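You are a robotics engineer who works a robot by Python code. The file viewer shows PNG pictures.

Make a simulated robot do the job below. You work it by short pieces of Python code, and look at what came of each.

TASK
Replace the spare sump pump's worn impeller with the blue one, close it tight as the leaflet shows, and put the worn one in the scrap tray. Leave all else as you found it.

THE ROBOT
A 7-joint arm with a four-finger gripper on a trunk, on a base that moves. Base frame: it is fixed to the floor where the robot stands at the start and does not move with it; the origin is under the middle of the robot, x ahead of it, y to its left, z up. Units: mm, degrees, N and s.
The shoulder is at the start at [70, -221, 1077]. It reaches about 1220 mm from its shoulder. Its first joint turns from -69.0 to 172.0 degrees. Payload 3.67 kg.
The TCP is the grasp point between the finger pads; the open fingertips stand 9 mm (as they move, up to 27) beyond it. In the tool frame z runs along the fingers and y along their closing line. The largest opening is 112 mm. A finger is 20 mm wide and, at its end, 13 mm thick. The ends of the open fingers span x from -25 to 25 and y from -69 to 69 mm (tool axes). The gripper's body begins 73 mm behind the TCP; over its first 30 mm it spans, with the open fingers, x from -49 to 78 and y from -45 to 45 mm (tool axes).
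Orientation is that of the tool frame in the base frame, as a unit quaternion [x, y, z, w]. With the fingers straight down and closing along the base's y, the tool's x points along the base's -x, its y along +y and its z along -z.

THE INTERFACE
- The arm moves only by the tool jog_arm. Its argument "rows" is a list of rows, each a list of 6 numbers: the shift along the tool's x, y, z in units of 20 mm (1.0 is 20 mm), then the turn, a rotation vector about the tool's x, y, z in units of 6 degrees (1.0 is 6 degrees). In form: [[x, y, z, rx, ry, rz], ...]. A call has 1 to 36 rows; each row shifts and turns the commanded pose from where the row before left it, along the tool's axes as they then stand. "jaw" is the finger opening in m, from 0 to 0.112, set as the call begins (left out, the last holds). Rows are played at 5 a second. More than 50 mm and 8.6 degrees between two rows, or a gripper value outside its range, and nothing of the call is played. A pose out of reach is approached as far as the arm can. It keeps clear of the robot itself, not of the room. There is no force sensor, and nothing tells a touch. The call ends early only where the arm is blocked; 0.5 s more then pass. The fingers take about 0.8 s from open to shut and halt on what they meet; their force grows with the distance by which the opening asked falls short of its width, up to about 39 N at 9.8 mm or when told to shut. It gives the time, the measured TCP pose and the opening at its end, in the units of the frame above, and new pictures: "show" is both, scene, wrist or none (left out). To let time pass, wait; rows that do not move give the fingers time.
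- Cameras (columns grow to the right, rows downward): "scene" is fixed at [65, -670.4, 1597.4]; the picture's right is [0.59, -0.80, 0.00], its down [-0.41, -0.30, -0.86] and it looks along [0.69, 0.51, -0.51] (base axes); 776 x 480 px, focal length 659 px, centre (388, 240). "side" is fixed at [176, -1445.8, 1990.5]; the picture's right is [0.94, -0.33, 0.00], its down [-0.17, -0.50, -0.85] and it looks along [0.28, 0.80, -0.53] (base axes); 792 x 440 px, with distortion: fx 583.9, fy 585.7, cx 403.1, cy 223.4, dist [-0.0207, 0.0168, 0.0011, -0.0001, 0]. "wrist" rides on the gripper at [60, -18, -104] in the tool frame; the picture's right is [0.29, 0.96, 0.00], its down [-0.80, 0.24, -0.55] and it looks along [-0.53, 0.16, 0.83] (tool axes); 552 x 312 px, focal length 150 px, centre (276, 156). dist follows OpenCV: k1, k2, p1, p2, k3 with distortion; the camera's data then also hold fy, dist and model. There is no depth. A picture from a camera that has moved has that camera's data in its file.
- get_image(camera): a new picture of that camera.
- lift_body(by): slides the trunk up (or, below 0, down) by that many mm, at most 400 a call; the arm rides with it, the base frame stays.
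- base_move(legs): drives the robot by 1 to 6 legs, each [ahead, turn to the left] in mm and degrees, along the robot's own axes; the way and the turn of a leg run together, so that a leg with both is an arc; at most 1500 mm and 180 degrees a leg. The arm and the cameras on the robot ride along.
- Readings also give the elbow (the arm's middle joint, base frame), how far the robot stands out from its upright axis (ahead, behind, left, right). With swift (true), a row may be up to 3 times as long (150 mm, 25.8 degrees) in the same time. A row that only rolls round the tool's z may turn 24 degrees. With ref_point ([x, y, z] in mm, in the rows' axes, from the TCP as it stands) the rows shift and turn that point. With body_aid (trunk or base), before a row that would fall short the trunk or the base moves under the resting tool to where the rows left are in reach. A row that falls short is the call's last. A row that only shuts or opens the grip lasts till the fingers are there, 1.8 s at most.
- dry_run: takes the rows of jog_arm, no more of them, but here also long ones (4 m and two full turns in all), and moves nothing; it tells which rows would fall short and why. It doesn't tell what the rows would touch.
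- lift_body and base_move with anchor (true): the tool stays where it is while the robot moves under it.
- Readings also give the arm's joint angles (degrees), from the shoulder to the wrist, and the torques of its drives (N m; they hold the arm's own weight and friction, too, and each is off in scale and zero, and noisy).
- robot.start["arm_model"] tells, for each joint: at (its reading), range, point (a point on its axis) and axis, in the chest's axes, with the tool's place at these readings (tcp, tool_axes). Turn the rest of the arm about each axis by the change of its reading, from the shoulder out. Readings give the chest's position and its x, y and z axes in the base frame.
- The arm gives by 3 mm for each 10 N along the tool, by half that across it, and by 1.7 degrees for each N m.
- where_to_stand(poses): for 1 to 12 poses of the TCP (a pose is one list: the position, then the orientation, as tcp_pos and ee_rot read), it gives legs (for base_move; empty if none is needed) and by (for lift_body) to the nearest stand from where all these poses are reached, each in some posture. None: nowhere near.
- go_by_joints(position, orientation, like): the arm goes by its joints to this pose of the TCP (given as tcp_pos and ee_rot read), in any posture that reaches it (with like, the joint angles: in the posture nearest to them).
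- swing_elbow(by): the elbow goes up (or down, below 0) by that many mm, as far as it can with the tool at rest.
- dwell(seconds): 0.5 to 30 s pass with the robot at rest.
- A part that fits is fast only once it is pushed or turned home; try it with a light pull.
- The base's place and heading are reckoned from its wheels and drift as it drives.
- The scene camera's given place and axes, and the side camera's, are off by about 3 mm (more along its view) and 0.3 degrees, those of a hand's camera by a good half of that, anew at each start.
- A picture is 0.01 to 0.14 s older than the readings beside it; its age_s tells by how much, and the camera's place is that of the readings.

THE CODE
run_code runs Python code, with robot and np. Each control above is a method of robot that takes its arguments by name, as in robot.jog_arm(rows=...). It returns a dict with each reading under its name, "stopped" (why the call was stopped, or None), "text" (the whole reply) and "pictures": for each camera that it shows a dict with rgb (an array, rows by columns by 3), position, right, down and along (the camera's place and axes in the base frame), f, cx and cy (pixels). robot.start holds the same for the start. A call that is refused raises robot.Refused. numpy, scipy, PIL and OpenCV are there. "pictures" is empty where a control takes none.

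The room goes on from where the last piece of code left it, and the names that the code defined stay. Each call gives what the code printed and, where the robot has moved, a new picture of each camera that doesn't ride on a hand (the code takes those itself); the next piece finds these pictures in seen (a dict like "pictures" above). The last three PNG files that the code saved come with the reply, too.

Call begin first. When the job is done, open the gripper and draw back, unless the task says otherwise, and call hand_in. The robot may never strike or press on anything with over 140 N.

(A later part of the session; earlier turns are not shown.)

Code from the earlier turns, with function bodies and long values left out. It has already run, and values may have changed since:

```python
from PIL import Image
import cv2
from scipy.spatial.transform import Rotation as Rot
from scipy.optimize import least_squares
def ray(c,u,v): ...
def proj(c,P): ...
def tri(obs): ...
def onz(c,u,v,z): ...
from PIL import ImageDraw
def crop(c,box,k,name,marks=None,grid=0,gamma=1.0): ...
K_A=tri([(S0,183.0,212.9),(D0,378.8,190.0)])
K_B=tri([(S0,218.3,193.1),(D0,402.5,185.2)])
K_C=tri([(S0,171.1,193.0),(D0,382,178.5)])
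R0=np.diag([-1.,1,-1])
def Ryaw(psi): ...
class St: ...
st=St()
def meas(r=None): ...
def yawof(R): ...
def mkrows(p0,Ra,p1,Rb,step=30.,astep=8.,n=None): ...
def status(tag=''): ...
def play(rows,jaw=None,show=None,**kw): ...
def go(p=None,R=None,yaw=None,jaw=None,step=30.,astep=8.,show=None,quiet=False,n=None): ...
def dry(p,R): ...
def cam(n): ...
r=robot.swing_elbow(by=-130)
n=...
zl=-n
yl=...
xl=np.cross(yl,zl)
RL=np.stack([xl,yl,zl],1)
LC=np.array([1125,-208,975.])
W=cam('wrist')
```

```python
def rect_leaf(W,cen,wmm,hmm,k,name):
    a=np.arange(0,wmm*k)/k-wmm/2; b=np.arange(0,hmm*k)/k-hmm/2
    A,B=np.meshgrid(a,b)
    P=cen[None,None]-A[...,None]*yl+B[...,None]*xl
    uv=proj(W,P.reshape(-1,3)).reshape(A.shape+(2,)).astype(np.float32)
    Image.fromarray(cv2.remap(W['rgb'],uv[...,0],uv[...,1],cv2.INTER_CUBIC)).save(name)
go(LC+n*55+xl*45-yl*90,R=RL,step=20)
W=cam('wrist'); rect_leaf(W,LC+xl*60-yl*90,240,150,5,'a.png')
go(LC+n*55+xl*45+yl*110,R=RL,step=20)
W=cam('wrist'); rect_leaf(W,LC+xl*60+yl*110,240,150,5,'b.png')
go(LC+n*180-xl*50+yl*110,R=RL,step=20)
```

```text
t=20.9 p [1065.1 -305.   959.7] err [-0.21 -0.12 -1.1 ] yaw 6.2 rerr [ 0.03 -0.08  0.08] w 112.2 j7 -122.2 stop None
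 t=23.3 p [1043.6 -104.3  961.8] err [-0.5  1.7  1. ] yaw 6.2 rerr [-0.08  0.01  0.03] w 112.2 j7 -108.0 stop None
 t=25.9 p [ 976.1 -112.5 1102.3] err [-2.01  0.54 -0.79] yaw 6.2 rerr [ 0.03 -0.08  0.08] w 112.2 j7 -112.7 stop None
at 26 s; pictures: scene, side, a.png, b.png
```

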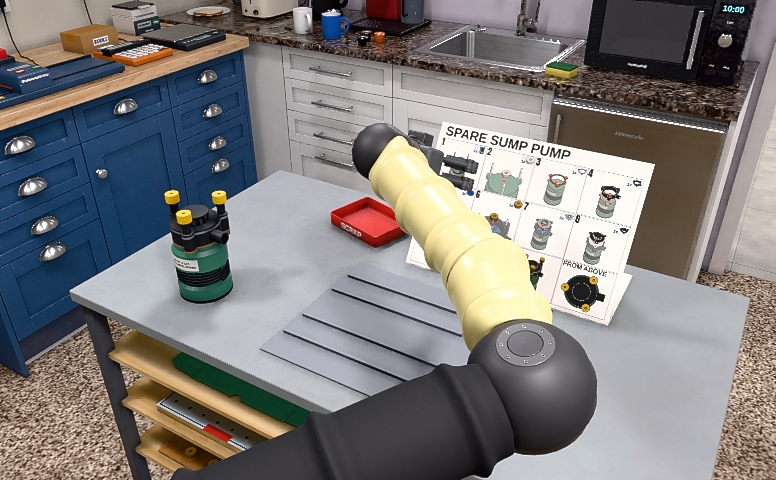

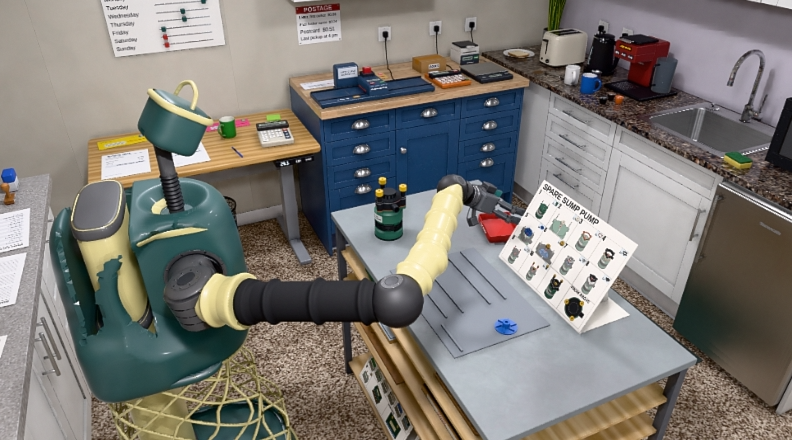

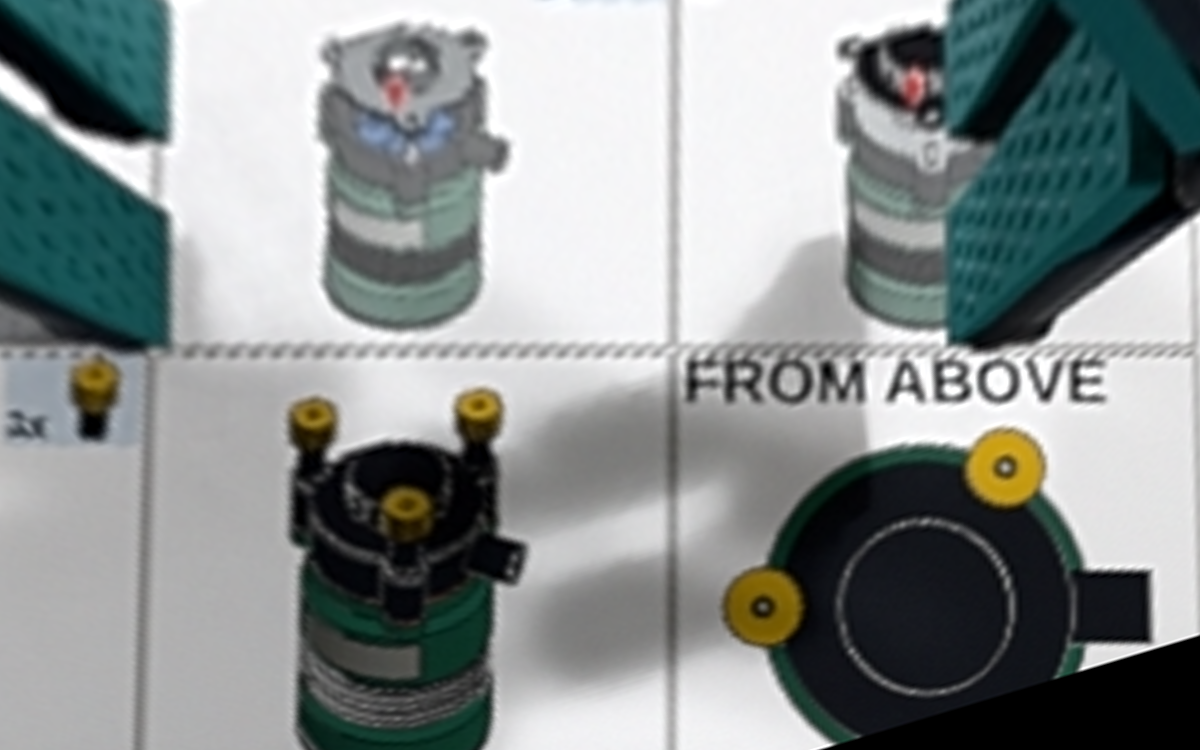

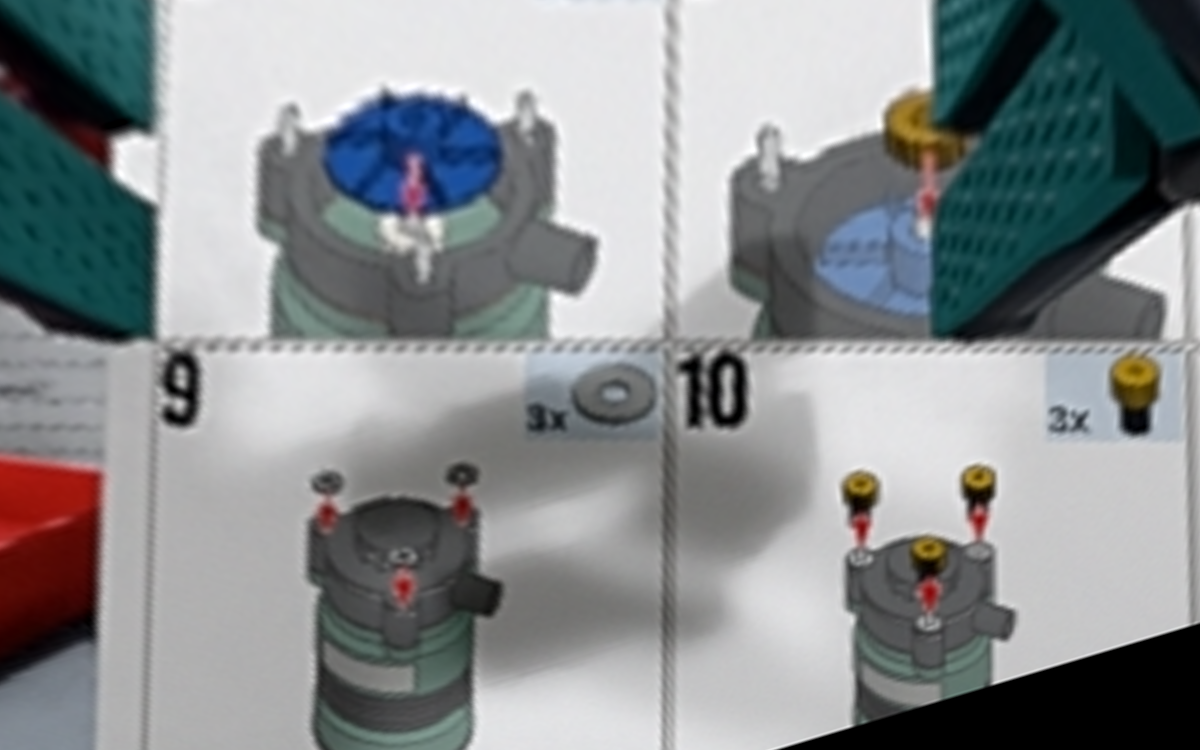

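```python
go([850,0,1130],yaw=0)
PC=np.array([716.8,259.0])
go([PC[0],PC[1],1085],yaw=60)
print(st.r['text'])
def snap():
    c=cam('wrist'); c=dict(c); c['pm'],c['Rm']=meas(); c['pc']=st.p.copy(); c['Rc']=st.R.copy(); c['w']=st.r['gripper_width']; c['q']=list(st.r['joint angles']); return c
def roll(dyaw,dz=0,jaw=None,step=22.,quiet=False):
    n=int(np.ceil(abs(dyaw)/step))
    r=play([[0,0,-dz/n/20,0,0,-dyaw/n/6]]*n,jaw)
    if not quiet: status('roll')
    return r
def hold(n=1,jaw=None,quiet=True):
    r=play([[0]*6]*n,jaw)
    if not quiet: status('hold')
    return r
cal=[]
for i in range(6):
    hold(1); cal.append(snap())
    if i<5: roll(-60)
def montage(ims,cols,name):
    w,h=ims[0].size; rows=(len(ims)+cols-1)//cols
    M=Image.new('RGB',(w*cols,h*rows))
    for i,im in enumerate(ims): M.paste(im,((i%cols)*w,(i//cols)*h))
    M.save(name)
montage([crop(c,(200,50,360,190),3,None) for c in cal],3,'a.png')
print(st.r['text'])
```

```text
t=28.7 p [ 848.9    2.2 1128.8] err [-1.1  2.2 -1.2] yaw -0.1 rerr [-0.11 -0.   -0.11] w 112.2 j7 -126.2 stop None
 t=31.2 p [ 718.6  258.5 1083.9] err [ 1.8 -0.5 -1.1] yaw 60.0 rerr [ 0.11 -0.2   0.  ] w 112.2 j7 -163.9 stop None
clock: 31.2
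tcp_pos: [718.6, 258.5, 1083.9]
ee_rot: [-0.5, 0.866, 0.0, 0.002]
gripper_width: 112.2
joint angles: [106.4, 0.7, 94.3, 74.9, 104.8, 98.4, -163.9]
joint torques: [52.25, 5.25, 17.67, -3.65, 0.04, -0.32, 0.17]
elbow: [568.0, -189.9, 1228.5]
joints allow a turn about the tool's z of: [360.0, -10.0]
trunk travel left (down, up): [-525.0, 315.0]
robot x, y, heading: [1.9, -1.3, -0.1]
stands out: [797.0, 280.0, 317.0, 300.0]
chest position: [0.3, 0.3, 1076.4]
chest axes: [[1.0, -0.0002, -0.0003], [0.0002, 1.0, 0.0005], [0.0003, -0.0005, 1.0]]
roll t=33.1 p [ 716.9  259.8 1083.8] err [ 0.1  0.8 -1.2] yaw 0.2 rerr [-0.   -0.    0.23] w 112.2 j7 -105.0 stop None
roll t=34.5 p [ 716.   261.  1085.6] err [-0.8  2.   0.6] yaw -60.3 rerr [-0.2   0.11 -0.26] w 112.2 j7 -46.1 stop None
roll t=35.8 p [ 715.8  260.5 1085.6] err [-1.   1.5  0.6] yaw -120.7 rerr [-0.2  -0.11 -0.67] w 112.2 j7 11.7 stop None
roll t=37.1 p [ 715.4  259.5 1085. ] err [-1.4  0.5 -0. ] yaw 179.8 rerr [-0.    0.11 -0.23] w 112.2 j7 67.7 stop None
roll t=38.4 p [ 716.2  260.7 1084.7] err [-0.6  1.7 -0.3] yaw 119.6 rerr [-0.2   0.11 -0.36] w 112.2 j7 121.9 stop None
clock: 38.6
tcp_pos: [715.7, 260.9, 1085.1]
ee_rot: [0.866, -0.5, 0.0, 0.003]
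gripper_width: 112.2
joint angles: [130.8, -5.2, 59.5, 74.9, 140.0, 75.7, 121.7]
joint torques: [46.44, 14.28, 12.83, -11.98, 0.04, -0.15, 0.08]
elbow: [474.9, -145.0, 1399.8]
joints allow a turn about the tool's z of: [60.0, -310.0]
trunk travel left (down, up): [-525.0, 315.0]
robot x, y, heading: [1.9, -1.3, -0.1]
stands out: [795.0, 280.0, 321.0, 300.0]
chest position: [0.6, -0.6, 1077.3]
chest axes: [[1.0, 0.0, 0.0], [0.0, 1.0, 0.0], [0.0, 0.0, 1.0]]
at 39 s; pictures: scene, side, a.png
```

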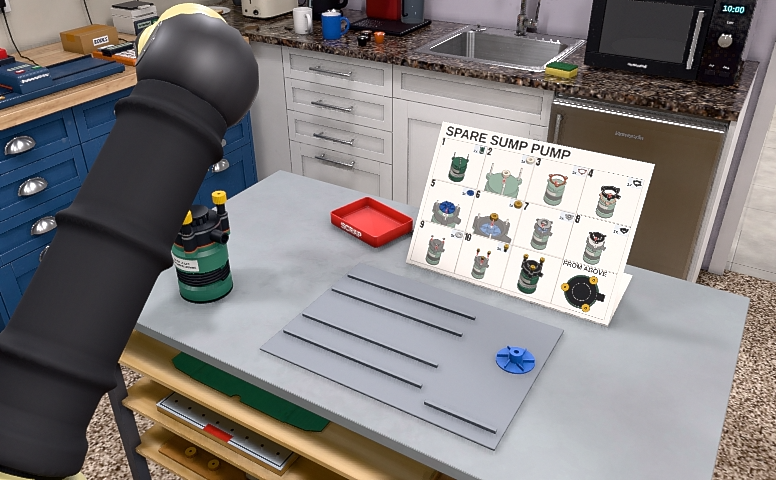

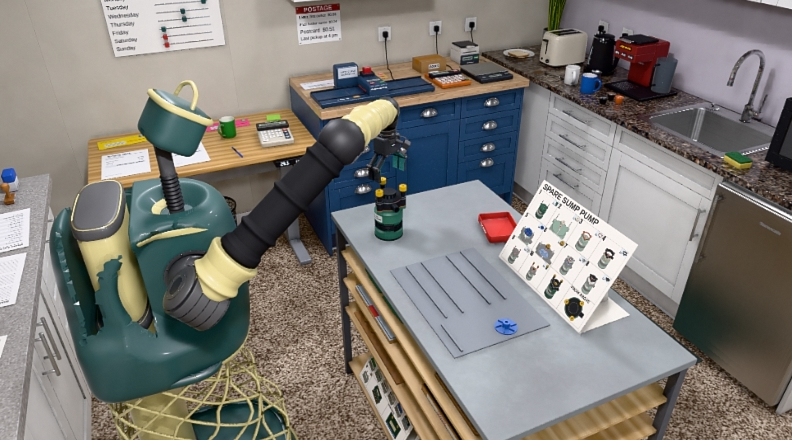

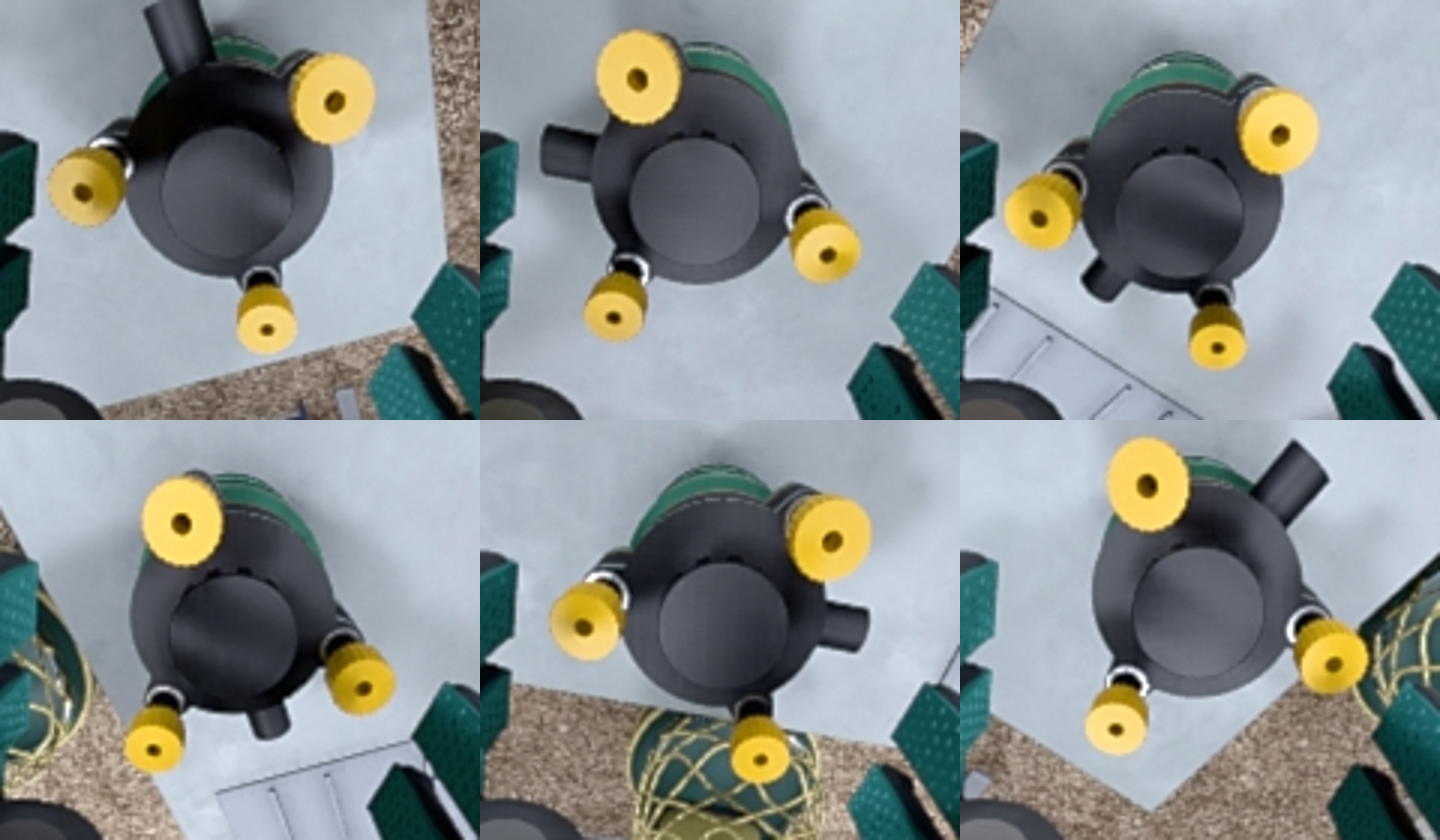

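```python
from scipy import ndimage as ndi
def knob_holes(c):
    rgb=c['rgb'].astype(float)
    ye=(np.minimum(rgb[...,0],rgb[...,1]*1.25)-rgb[...,2]>55)&(rgb[...,0]>90)
    lab,n=ndi.label(ndi.binary_fill_holes(ndi.binary_closing(ye)))
    out=[]
    g=rgb[...,0]*.5+rgb[...,1]*.5
    for i in range(1,n+1):
        m=lab==i
        if m.sum()<150: continue
        mm=ndi.binary_erosion(m,iterations=3)
        if mm.sum()<60: continue
        bh=ndi.grey_closing(ndi.gaussian_filter(g,.6),size=(13,13))-ndi.gaussian_filter(g,.6)
        s=ndi.gaussian_filter(bh,1.2)*mm
        v,u=np.unravel_index(s.argmax(),s.shape)
        th=bh[v,u]*0.5
        l2,_=ndi.label((bh>th*0.7)&ndi.binary_erosion(m,iterations=1)); h=l2==l2[v,u]
        w=np.clip((bh-th*0.7)/(th*.6),0,1)*h
        vv,uu=np.mgrid[:g.shape[0],:g.shape[1]]
        out.append(((w*uu).sum()/w.sum(),(w*vv).sum()/w.sum(),w.sum()))
    return out
Kp=np.array([K_A[0],K_B[0],K_C[0]])
def match(c,P):
    h=np.array(knob_holes(c)); pr=proj(c,P); o=[]
    for p in pr:
        d=np.linalg.norm(h[:,:2]-p,axis=1); o.append(h[d.argmin(),:2] if d.min()<14 else [np.nan]*2)
    return np.array(o)
# more views
go([PC[0],PC[1],1130],R=st.R,quiet=True); hold(1); cal.append(snap())
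for i in range(3):
    roll(90,quiet=True); hold(1); cal.append(snap())
for k,y in [(0,30),(1,-20),(2,-20),(0,-60),(1,-100),(2,-140)]:
    roll(y-yawof(st.R),quiet=True)
    go([Kp[k,0],Kp[k,1]-4,1070],R=st.R,quiet=True); hold(1); cal.append(snap())
for c in cal: c['obs']=match(c,Kp+[0,-5,0]); print(c['obs'].ravel(), c['pm']-c['pc'])
c=cal[0]; print(c['Rm'].T@(c['position']-c['pm']), c['Rm'].T@np.stack([c['right'],c['down'],c['along']],1))
```

```text
[311.12  83.63 227.3  113.83 288.55 159.55] [ 1.7 -0.1 -1.2]
[252.24  75.99 244.14 155.49 315.6  134.61] [ 0.1  0.9 -1.2]
[225.84 122.49 285.46 165.54 306.33  94.48] [-1.3  2.1  0.7]
[250.65 159.68 320.72 139.17 260.16  84.09] [-1.   0.5  0.5]
[293.19 162.89 316.98  90.02 233.89 118.73] [-1.5  0.5  0.2]
[324.17 131.17 262.09  71.43 251.55 152.72] [-1.1  1.9  0.1]
[314.77 118.05 264.83  68.69 255.21 136.87] [-0.5  1.7 -0.9]
[272.62 148.61 316.95 104.73 249.1   90.44] [-0.2  1.1 -0.7]
[235.33 110.22 283.83 148.01 300.04  87.01] [-0.3  1.4 -0.9]
[280.51  67.26 237.85 122.52 298.91 133.89] [ 1.3  1.3 -0.3]
[274.1  130.67 231.7  169.46 295.92 188.98] [0.53 1.26 1.7 ]
[253.61  20.8  273.64 134.84 357.59  73.18] [-1.29  2.48 -0.3 ]
[   nan    nan    nan    nan 273.73 135.48] [-1.25  2.2  -1.4 ]
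[274.29 135.18    nan    nan 365.27 107.16] [-0.17  2.06 -1.  ]
[   nan    nan 275.75 138.67 217.98  38.82] [ 0.61  1.48 -0.9 ]
[283.98 182.63    nan    nan 275.53 132.95] [ 2.15 -0.2   0.5 ]
[  58.91  -17.57 -103.88] [[ 0.29 -0.8  -0.53]
 [ 0.96  0.24  0.16]
 [ 0.   -0.55  0.83]]
at 58 s; pictures: scene, side
```

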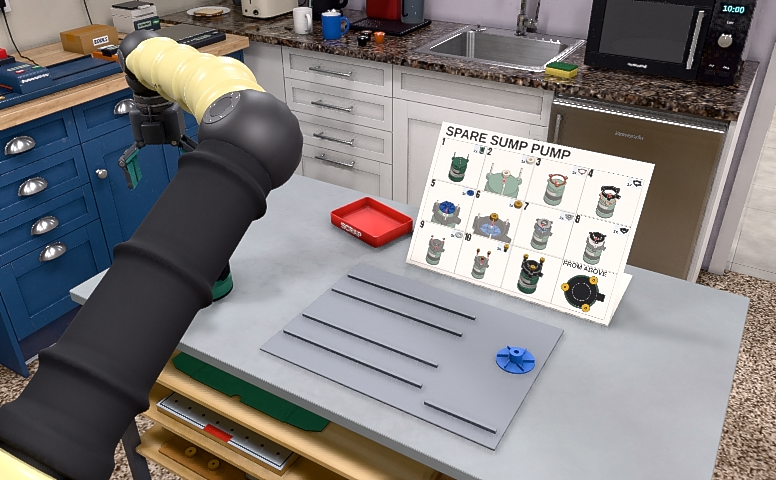

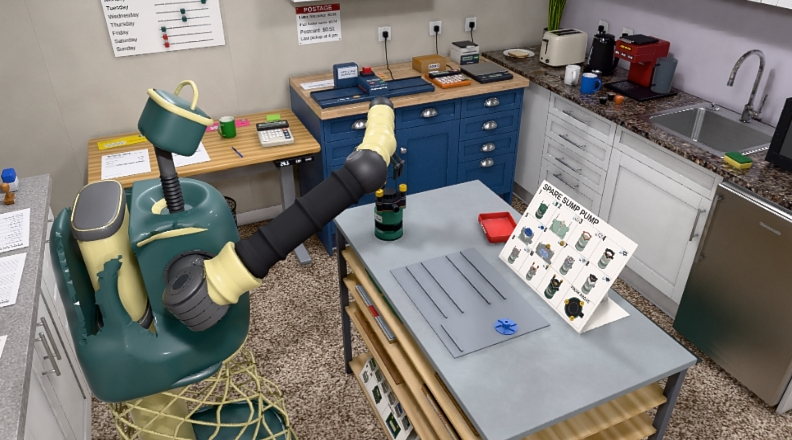

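```python
def camM(c): return np.stack([c['right'],c['down'],c['along']],1)
Tc=np.mean([c['Rm'].T@(c['position']-c['pm']) for c in cal],0)
Mc=Rot.from_matrix([c['Rm'].T@camM(c) for c in cal]).mean().as_matrix()
print(Tc,Mc, np.std([c['Rm'].T@(c['position']-c['pm']) for c in cal],0))
def toolpose_from_cam(c):
    R=Rot.from_matrix(camM(c)@Mc.T).as_matrix(); return c['position']-R@Tc,R
def mkcam(p,R,x,c=None):
    M=R@Mc@Rot.from_rotvec(np.radians(x[3:6])).as_matrix()
    d=dict(position=p+R@(Tc+x[:3]),right=M[:,0],down=M[:,1],along=M[:,2],f=149.6,cx=275.5,cy=155.5)
    if c is not None: d['rgb']=c['rgb']
    return d
for mode in ['meas','cmd','cmd_measR']:
    def res(x):
        o=[]
        for c in cal:
            p,R=toolpose_from_cam(c)
            if mode=='cmd': p,R=c['pc'],c['Rc']
            if mode=='cmd_measR': p=c['pc']
            e=(proj(mkcam(p,R,x),x[6:].reshape(3,3))-c['obs']).ravel(); o+=list(e[~np.isnan(e)])
        return np.array(o+list(x[:3]/1.5*.4)+list(x[3:6]/.18*.4))
    s=least_squares(res,np.r_[np.zeros(6),Kp.ravel()])
    K=s.x[6:].reshape(3,3)
    print(mode,s.x[:6],'rms',np.sqrt(np.mean(s.fun[:-6]**2)));print(K,K.mean(0),[np.linalg.norm(K[i]-K[i-1]) for i in range(3)])
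    if mode=='meas': XC=s.x[:6].copy(); KM=K.copy(); print(s.fun)
```

```text
[  59.99  -17.68 -103.99] [[ 0.29 -0.8  -0.53]
 [ 0.96  0.24  0.16]
 [ 0.   -0.55  0.83]] [0.86 0.48 0.7 ]
meas [ 5.59 -0.86 -0.02 -0.55 -0.46 -0.01] rms 1.4504947182065568
[[ 674.99  224.56 1029.6 ]
 [ 764.66  231.96 1029.58]
 [ 712.7   306.71 1032.5 ]] [ 717.45  254.41 1030.56] [np.float64(90.44000638982337), np.float64(89.97332786149326), np.float64(91.07901525924225)]
[ 0.62 -0.09  0.95 -1.35  0.65  0.48 -0.07  0.8  -0.47 -1.16 -0.13  0.89
  1.33 -0.85 -0.33 -1.23  0.66  0.37  0.64 -0.72 -0.51  0.51 -0.16  1.28
 -0.71 -1.33  0.03 -0.14 -0.71 -0.05 -1.38 -1.13 -0.   -0.94 -0.82 -0.21
 -0.55 -0.69 -0.05 -0.7  -0.5  -0.04 -0.19 -0.93 -0.31  0.29 -0.61  0.08
  0.3  -1.1  -0.31 -0.94  0.76 -0.73  0.31 -0.42  0.34 -1.51  0.44 -0.21
  1.01 -1.29 -2.16  7.15  0.79 -0.48  0.09  0.92 -1.03 -1.38  0.53  0.28
  1.07 -0.59 -1.25 -1.5  -0.71 -0.04  0.94 -2.63  0.95  2.35  0.93  7.94
 -1.41 -0.23  1.49 -0.23 -0.   -1.23 -1.02 -0.03]
cmd [ 7.   -1.05 -0.   -0.83 -0.56  0.13] rms 1.5436079185781042
[[ 674.16  223.08 1028.67]
 [ 765.09  230.12 1028.18]
 [ 712.49  305.6  1032.08]] [ 717.24  252.93 1029.64] [np.float64(91.05934948229422), np.float64(91.20718181673152), np.float64(92.08914973770096)]
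cmd_measR [ 7.14 -0.75  0.07 -0.83 -0.67  0.06] rms 1.5311504160257636
[[ 674.08  223.   1028.71]
 [ 765.03  230.07 1028.12]
 [ 712.44  305.62 1031.74]] [ 717.18  252.9  1029.52] [np.float64(91.14024016795642), np.float64(91.23070262916202), np.float64(92.12596205773669)]
at 58 s; pictures: none, as the robot has not moved
```

```python
Tc=np.array([60,-17.8,-104.])
for mode in ['cam','tcp','avg','cmd']:
    def pose(c):
        p,R=toolpose_from_cam(c)
        if mode=='tcp': p,R=c['pm'],c['Rm']
        if mode=='avg': p=(p+c['pm'])/2
        if mode=='cmd': p,R=c['pc'],c['Rc']
        return p,R
    def res(x):
        o=[]
        for c in cal:
            p,R=pose(c)
            e=(proj(mkcam(p,R,x),x[6:].reshape(3,3))-c['obs']).ravel(); o+=list(e[~np.isnan(e)])
        return np.array(o+list(x[:3]/1.5*.4)+list(x[3:6]/.18*.4))
    s=least_squares(res,np.r_[np.zeros(6),Kp.ravel()],loss='cauchy',f_scale=1.0)
    K=s.x[6:].reshape(3,3); f=s.fun[:-6]; f=f[abs(f)<3]
    print(mode,s.x[:6],'rms',np.sqrt(np.mean(f**2)),len(f));print(K,K.mean(0),[np.linalg.norm(K[i]-K[i-1]).round(1) for i in range(3)])
montage([crop(c,(180,0,400,210),2,None,marks=c['obs'][~np.isnan(c['obs'][:,0])]) for c in cal[10:]],3,'a.png')
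```

```text
cam [ 2.98 -0.79 -0.12  0.01 -0.22 -0.08] rms 0.6624374972110894 84
[[ 675.8   224.67 1033.47]
 [ 764.11  233.07 1033.87]
 [ 712.75  305.77 1033.71]] [ 717.55  254.5  1033.68] [np.float64(89.1), np.float64(88.7), np.float64(89.0)]
tcp [ 1.77 -1.41  0.05  0.23  0.06  0.01] rms 0.48478221597754556 82
[[ 675.4   224.76 1034.23]
 [ 763.46  232.99 1034.21]
 [ 712.25  305.3  1033.95]] [ 717.04  254.35 1034.13] [np.float64(88.6), np.float64(88.4), np.float64(88.6)]
avg [ 2.26 -1.11 -0.08  0.13 -0.05 -0.07] rms 0.5317346738859939 83
[[ 675.7   224.7  1033.98]
 [ 763.76  233.11 1034.24]
 [ 712.5   305.58 1033.92]] [ 717.32  254.46 1034.05] [np.float64(88.9), np.float64(88.5), np.float64(88.8)]
cmd [ 3.49 -1.24  0.   -0.07 -0.11 -0.03] rms 0.6539308134754304 82
[[ 675.3   222.97 1032.31]
 [ 764.77  231.42 1032.25]
 [ 712.58  304.76 1032.71]] [ 717.55  253.05 1032.43] [np.float64(89.9), np.float64(89.9), np.float64(90.0)]
at 58 s; pictures: a.png
```

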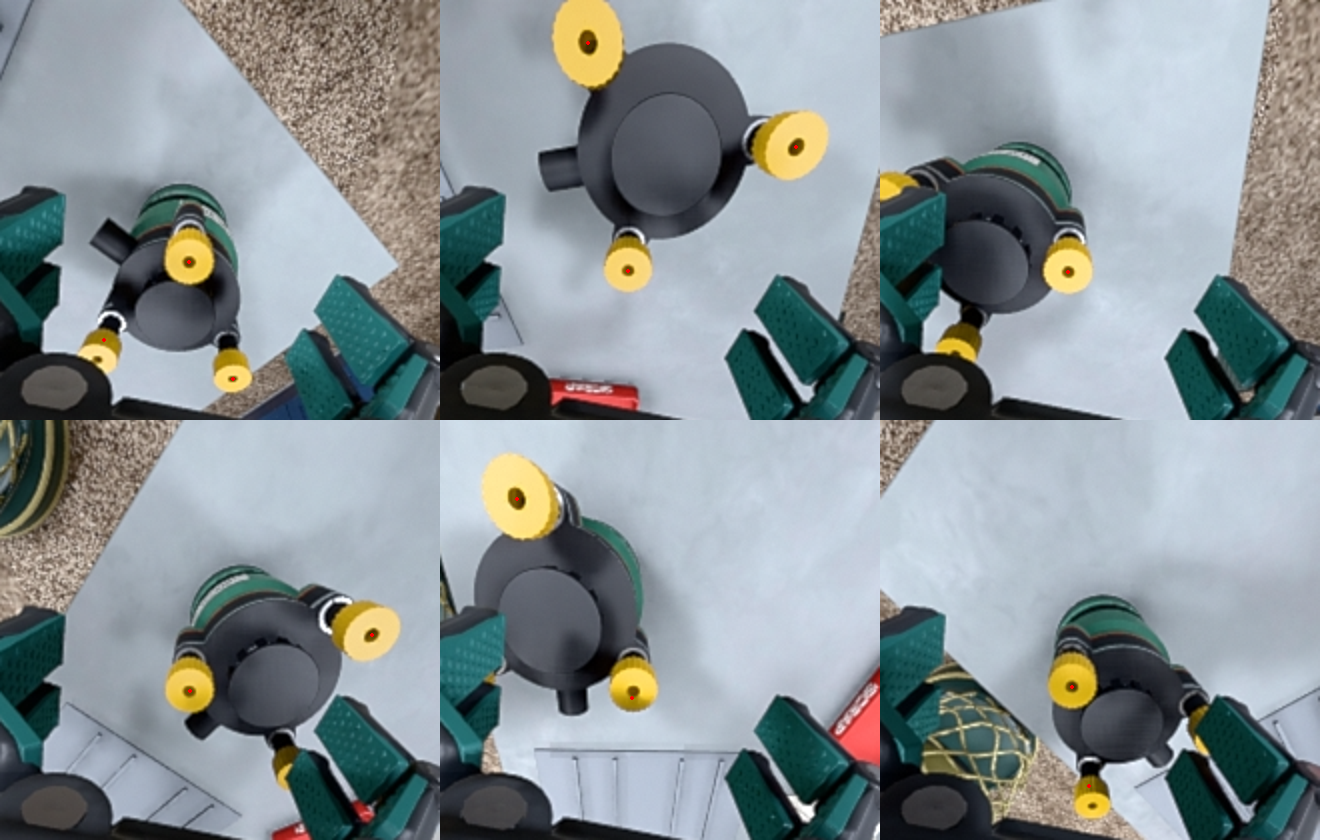

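```python
cal[10]['obs'][1]=np.nan; cal[15]['obs'][0]=np.nan; cal[14]['obs'][1]=np.nan
def res(x):
    o=[]
    for c in cal:
        e=(proj(mkcam(c['pm'],c['Rm'],x),x[6:].reshape(3,3))-c['obs']).ravel(); o+=list(e[~np.isnan(e)])
    return np.array(o+list(x[:3]/1.5*.4)+list(x[3:6]/.18*.4))
s=least_squares(res,np.r_[np.zeros(6),Kp.ravel()],loss='cauchy',f_scale=1.0)
XC=s.x[:6].copy(); KM=s.x[6:].reshape(3,3).copy(); print(XC,KM,np.sqrt(np.mean(s.fun**2)))
def wc(c): return mkcam(c['pm'],c['Rm'],XC,c)      # calibrated camera in base frame
def tc(c=None): return mkcam(np.zeros(3),np.eye(3),XC,c)   # camera in tool frame
go([740,130,1100],R=st.R,quiet=True); roll(60)
print(st.r['text'])
fing={}
for j in [0.112,0.07,0.05,0.035,0.025,0.016,0.0]:
    hold(5,jaw=j); fing[j]=snap(); fing[j]['S']=cam('scene'); print(j,st.r['gripper_width'])
montage([crop(fing[j],(190,70,370,210),4,None,grid=20,gamma=0.7) for j in [0.07,0.05,0.035,0.025]],2,'a.png')
montage([crop(fing[j],(190,70,370,210),4,None,grid=20,gamma=0.7) for j in [0.016,0.0]],2,'b.png')
```

```text
[ 1.53 -1.34  0.06  0.28  0.06  0.02] [[ 675.54  224.78 1034.48]
 [ 763.34  233.04 1034.48]
 [ 712.3   305.22 1034.07]] 0.4618194841363424
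roll t=61.1 p [ 740.2  131.2 1100.8] err [0.2 1.2 0.8] yaw -80.0 rerr [ 0.07  0.09 -0.02] w 112.2 j7 -30.9 stop None
clock: 61.1
tcp_pos: [740.2, 131.2, 1100.8]
ee_rot: [0.643, 0.766, 0.0, -0.001]
gripper_width: 112.2
joint angles: [114.9, 13.2, 83.1, 83.4, 114.1, 91.9, -30.9]
joint torques: [51.45, 3.5, 16.77, -6.72, 0.05, 0.0, 0.08]
elbow: [538.1, -307.7, 1293.0]
joints allow a turn about the tool's z of: [230.0, -140.0]
trunk travel left (down, up): [-525.0, 315.0]
robot x, y, heading: [1.9, -1.3, -0.1]
stands out: [822.0, 280.0, 300.0, 386.0]
chest position: [-0.2, 0.6, 1078.3]
chest axes: [[1.0, 0.0, -0.0002], [0.0, 1.0, 0.0003], [0.0002, -0.0003, 1.0]]
0.112 112.2
0.07 70.2
0.05 49.8
0.035 34.7
0.025 24.9
0.016 16.0
0.0 0.1
at 71 s; pictures: scene, side, a.png, b.png
```

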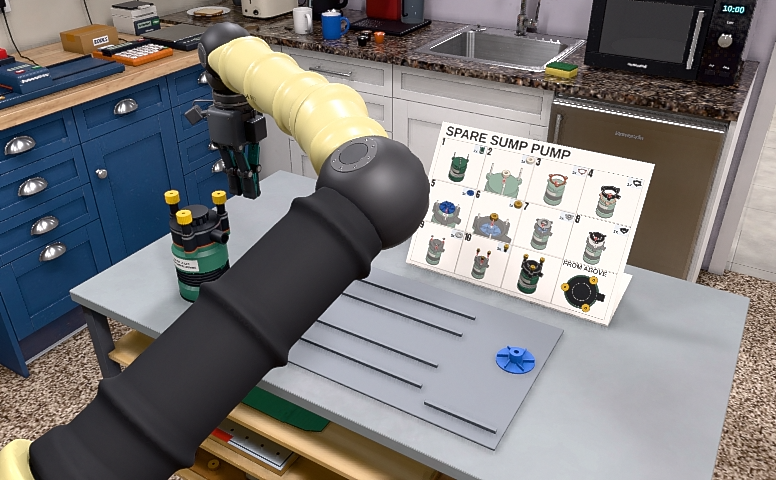

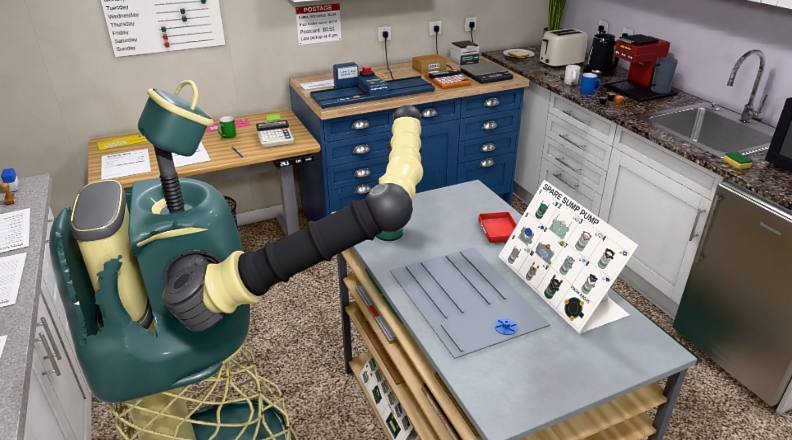

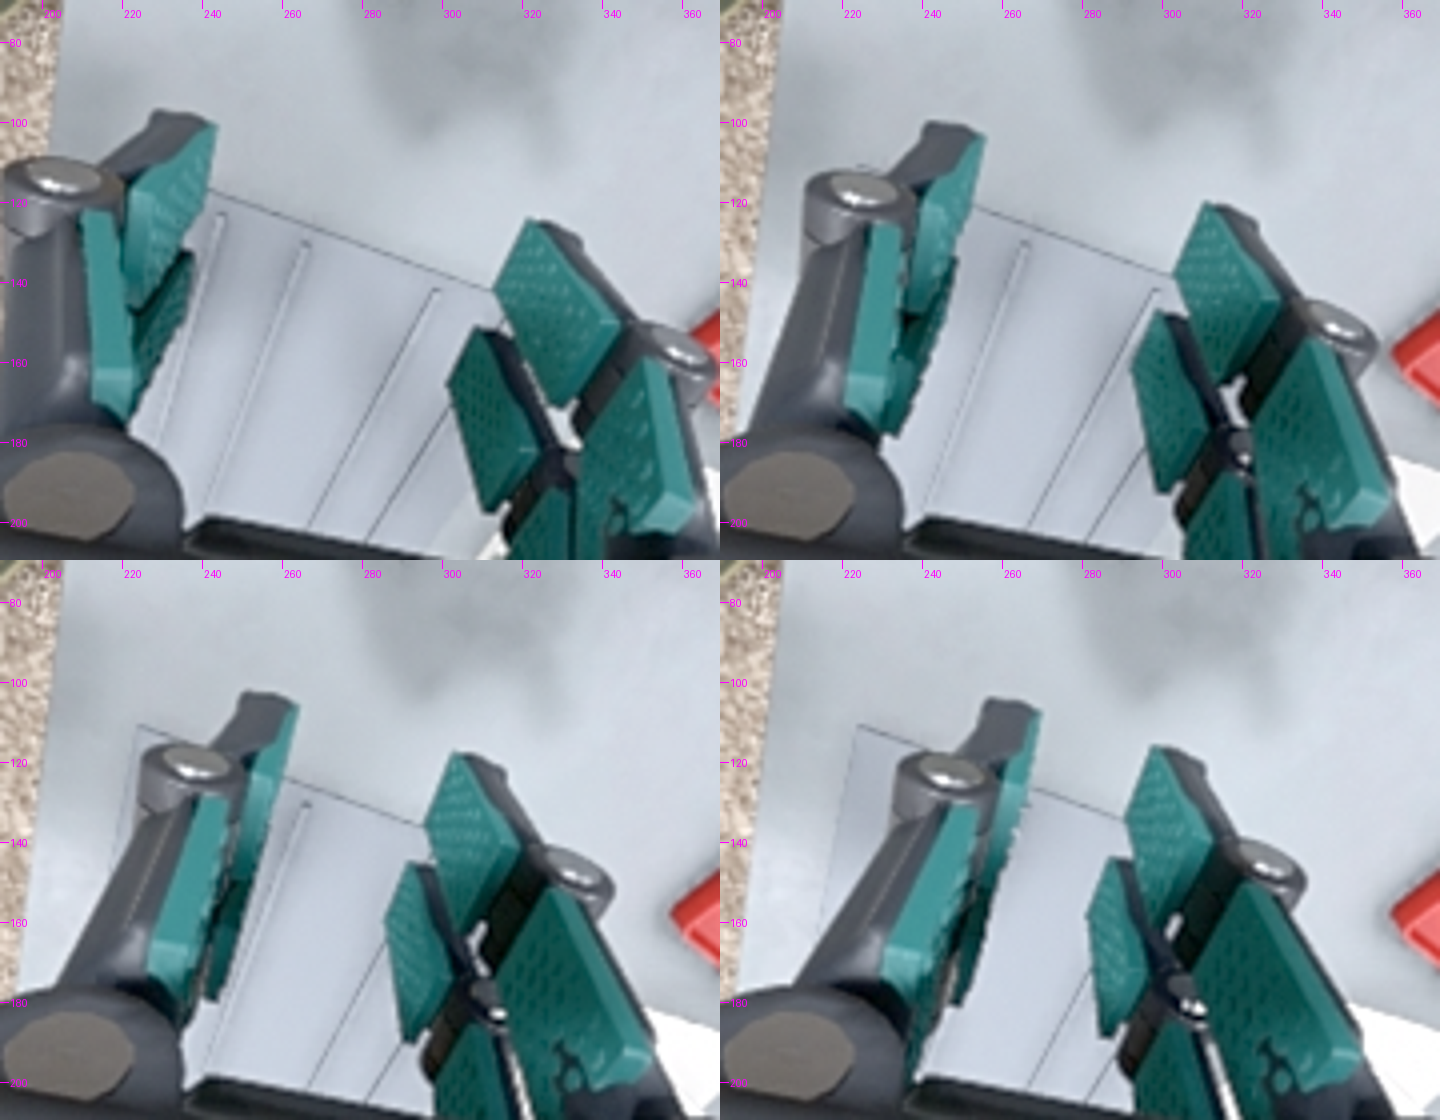

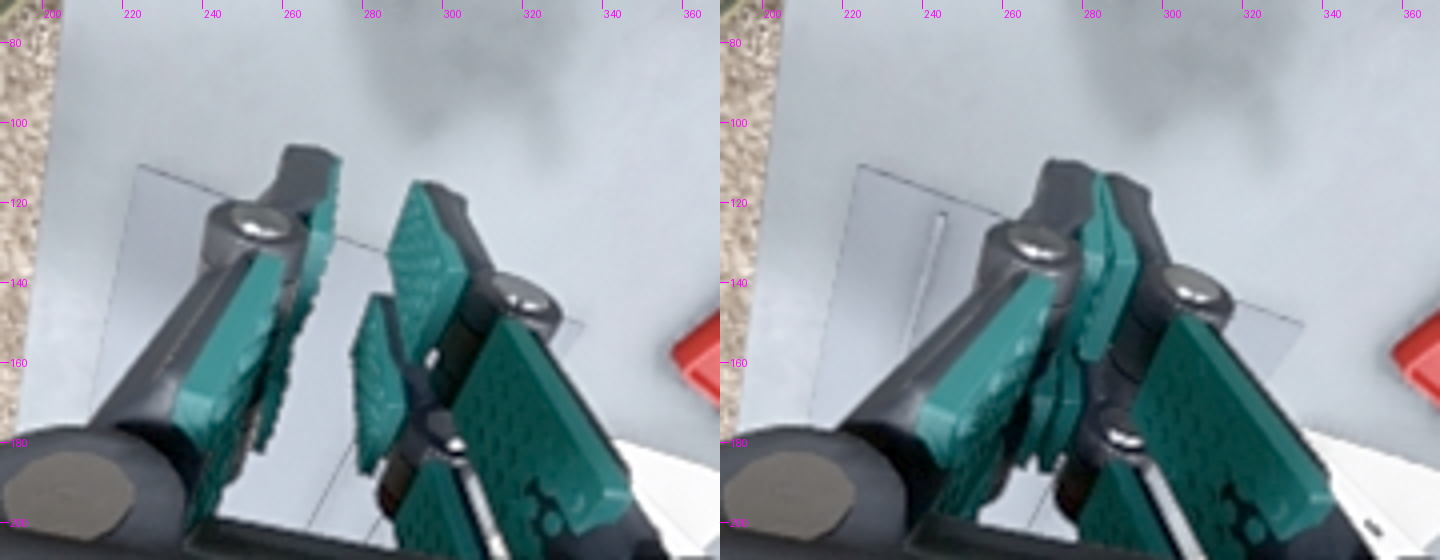

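```python
C={0.07:[(528,218),(493,294),(476,326),(446,384),(217,123)],0.05:[(485,202),(452,276),(436,311),(410,368),(266,135)],0.035:[(455,191),(424,268),(409,302),(385,359),(299,146)],0.025:[(433,185),(404,262),(389,298),(366,355),(322,152)],0.016:[(414,181),(386,256),(371,294),(350,351),(342,158)]}
T=tc()
for j,pts in C.items():
    w=fing[j]['w']; o=[]
    for i,(x,y) in enumerate(pts):
        p,d=ray(T,190+x/4-.5,70+y/4-.5)
        if i<4: o.append(p+d*(w/2-p[1])/d[1])
    # both outer corners: same x and z, w apart
    p,d1=ray(T,190+pts[0][0]/4-.5,70+pts[0][1]/4-.5); p,d2=ray(T,190+pts[4][0]/4-.5,70+pts[4][1]/4-.5)
    t=np.linalg.lstsq(np.stack([d1,-d2],1),[0,w,0],rcond=None)[0]
    print(w,*o,'|',p+d1*t[0],p+d2*t[1])
hold(5,jaw=0.06)
def circ(cen,r,n=72):
    a=np.linspace(0,2*np.pi,n,endpoint=False); return np.array(cen)+np.stack([r*np.cos(a),r*np.sin(a),0*a],1)
def overlay(c,box,k,circles,name=None,gamma=1.0,pts=None,grid=0):
    im=crop(c,box,k,None,gamma=gamma,grid=grid); d=ImageDraw.Draw(im)
    cols=[(255,0,0),(0,255,0),(255,0,255),(0,255,255),(255,128,0)]
    for i,cc in enumerate(circles):
        cen,r=cc[:2]; col=cols[(cc[2] if len(cc)>2 else i)%5]
        for u,v in proj(c,circ(cen,r,int(max(16,min(90,r*3))))):
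            x=(u-box[0]+.5)*k; y=(v-box[1]+.5)*k; d.ellipse([x-1,y-1,x+1,y+1],fill=col)
    if pts is not None:
        for u,v in proj(c,pts):
            x=(u-box[0]+.5)*k; y=(v-box[1]+.5)*k; d.ellipse([x-2,y-2,x+2,y+2],fill=(255,0,0))
    if name: im.save(name)
    return im
PC=KM.mean(0)[:2]
cs=[(k,12.5,0) for k in KM]+[(np.r_[PC,1011],27.5,1),(np.r_[PC,996],47,2)]+[(np.r_[k[:2],998],9,3) for k in KM]
montage([overlay(wc(cal[i]),(210,55,340,180),6,cs,gamma=.7) for i in (1,4)],2,'a.png')
```

```text
70.2 [25.3 35.1 24.1] [ 5.82 35.1  22.73] [-4.   35.1  23.35] [-23.54  35.1   24.12] | [25.53 34.75 23.29] [ 25.77 -35.45  23.35]
49.8 [25.45 24.9  25.89] [ 6.1  24.9  25.91] [-4.28 24.9  26.2 ] [-23.03  24.9   26.69] | [25.83 24.43 24.51] [ 25.99 -25.37  24.55]
34.7 [25.98 17.35 25.47] [ 6.61 17.35 24.85] [-3.51 17.35 25.64] [-21.78  17.35  26.08] | [26.83 16.48 22.37] [ 26.42 -18.22  22.26]
24.9 [25.53 12.45 26.57] [ 6.39 12.45 25.62] [-4.32 12.45 26.54] [-22.83  12.45  27.36] | [26.48 11.62 23.13] [ 26.38 -13.28  23.1 ]
16.0 [25.29  8.   26.14] [ 6.31  8.   26.37] [-4.99  8.   27.43] [-22.83   8.    27.36] | [26.72  6.93 20.99] [26.95 -9.07 21.05]
at 72 s; pictures: scene, side, a.png
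```

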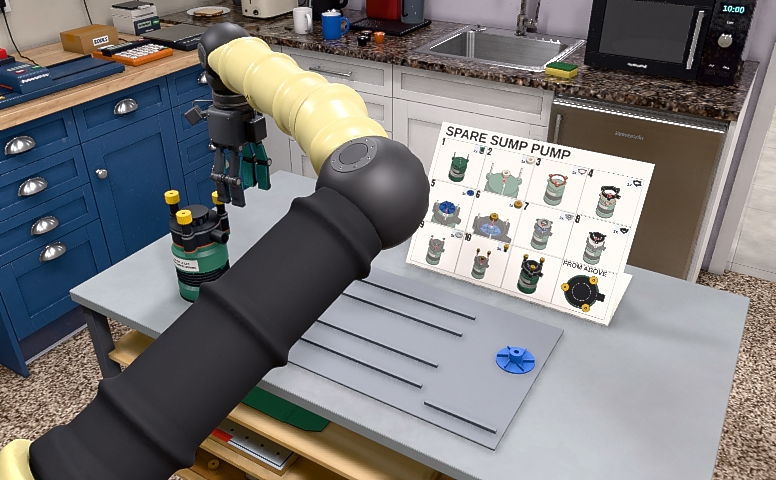

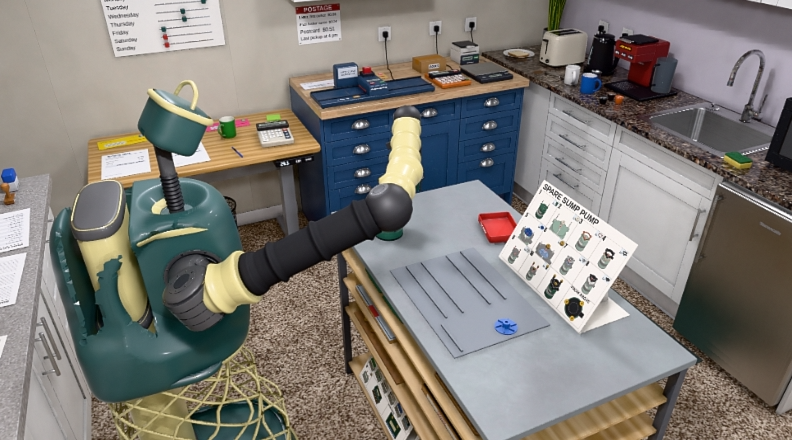

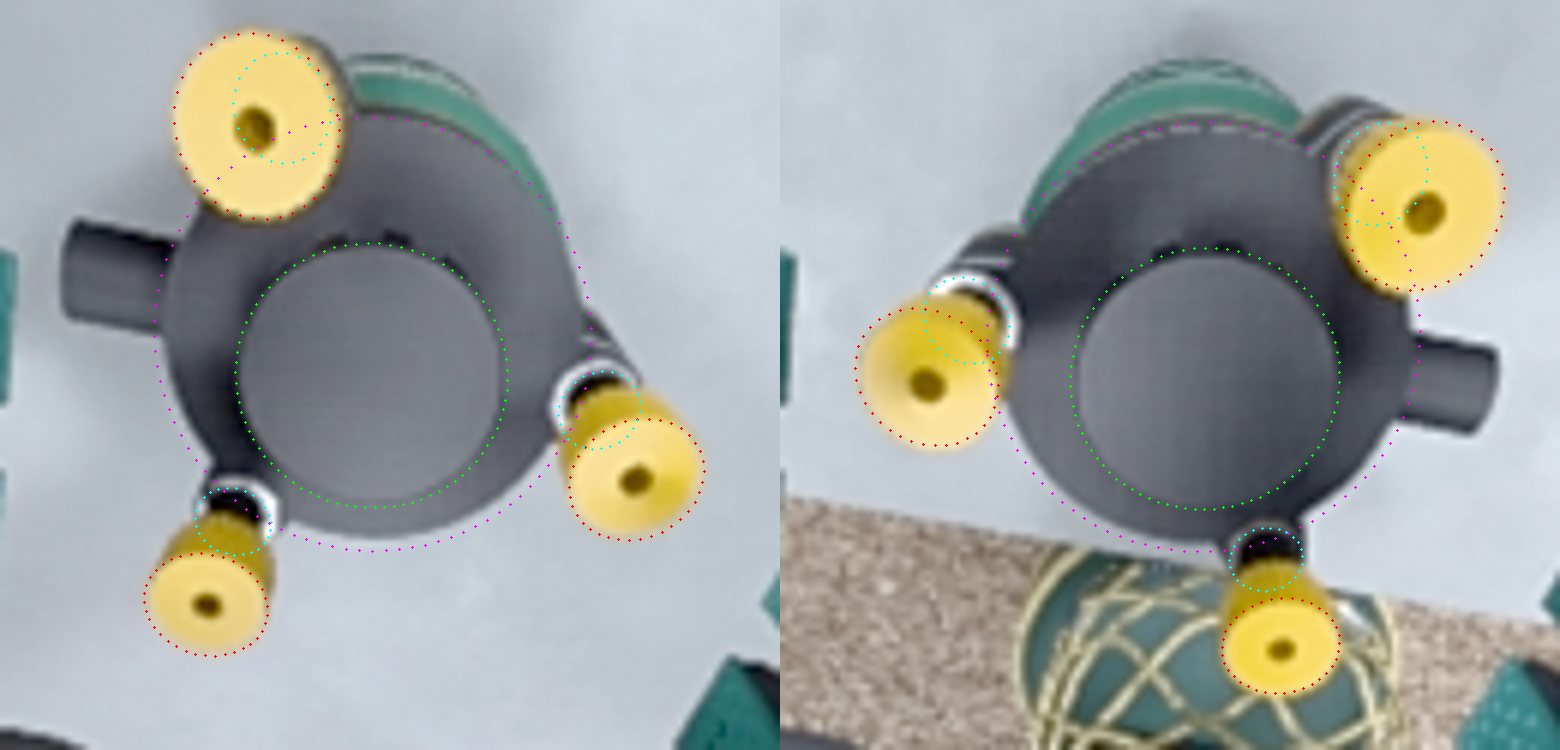

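```python
def yawnow():
    y=yawof(st.R); g=-110-1.03*st.r['joint angles'][6]
    return y+360*np.round((g-y)/360)
def toyaw(y,quiet=True):
    d=y-yawnow()
    if abs(d)>0.01: roll(d,quiet=quiet)
def mv(p,step=30.,quiet=True,jaw=None): return go(p,R=Ryaw(yawof(st.R)),step=step,quiet=quiet,jaw=jaw)
def rel(d,step=30.,quiet=True,jaw=None): return go(st.p+np.array(d,float),R=st.R,step=step,quiet=quiet,jaw=jaw)
def fine(p,tol=0.35,it=4,mask=(1,1,1),v=False):
    p=np.array(p,float); mask=np.array(mask)
    for i in range(it):
        hold(1)
        e=(meas()[0]-p)*mask
        if v: print('  fine',e)
        if np.abs(e).max()<=tol: break
        rel(-e*0.85)
    return (meas()[0]-p)
toyaw(-225)
mv([KM[0,0],KM[0,1],1085],jaw=0.045)
fine([KM[0,0],KM[0,1],1085],v=True)
c1=snap(); print(match(wc(c1),KM)-proj(wc(c1),KM))
rel([0,0,-40],step=10)
print(fine([KM[0,0],KM[0,1],1045],v=True)); status()
c2=snap()
montage([overlay(wc(c),(200,60,360,200),5,[(k,12.5,0) for k in KM],gamma=.8) for c in (c1,c2)],2,'a.png')
print(st.r['text'])
```

```text
fine [-1.04  3.22  2.5 ]
  fine [ 1.56 -1.88 -0.9 ]
  fine [0.16 1.72 0.5 ]
  fine [-2.44 -1.78 -1.4 ]
[[-0.15 -0.92]
 [-1.07 -1.69]
 [-0.58 -0.6 ]]
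  fine [ 1.96 -1.18 -3.  ]
  fine [1.06 1.52 2.3 ]
  fine [-0.24 -1.38  0.7 ]
  fine [-0.64  1.42 -0.7 ]
[-1.54  0.12 -0.3 ]
 t=83.2 p [ 674.   224.9 1044.7] err [-1.25  1.56 -0.3 ] yaw 135.0 rerr [ 0.04  0.11 -0.03] w 44.8 j7 114.6 stop None
clock: 83.2
tcp_pos: [674.0, 224.9, 1044.7]
ee_rot: [0.924, -0.383, -0.001, 0.0]
gripper_width: 44.8
joint angles: [128.4, 1.5, 63.7, 87.1, 132.1, 72.5, 114.6]
joint torques: [46.1, 9.8, 13.97, -11.46, 0.02, -0.1, 0.15]
elbow: [486.5, -201.3, 1391.0]
joints allow a turn about the tool's z of: [80.0, -300.0]
trunk travel left (down, up): [-525.0, 315.0]
robot x, y, heading: [1.9, -1.3, -0.1]
stands out: [756.0, 280.0, 300.0, 302.0]
chest position: [-0.4, 0.3, 1076.3]
chest axes: [[1.0, 0.0, -0.0002], [0.0, 1.0, 0.0001], [0.0002, -0.0001, 1.0]]
at 83 s; pictures: scene, side, a.png
```

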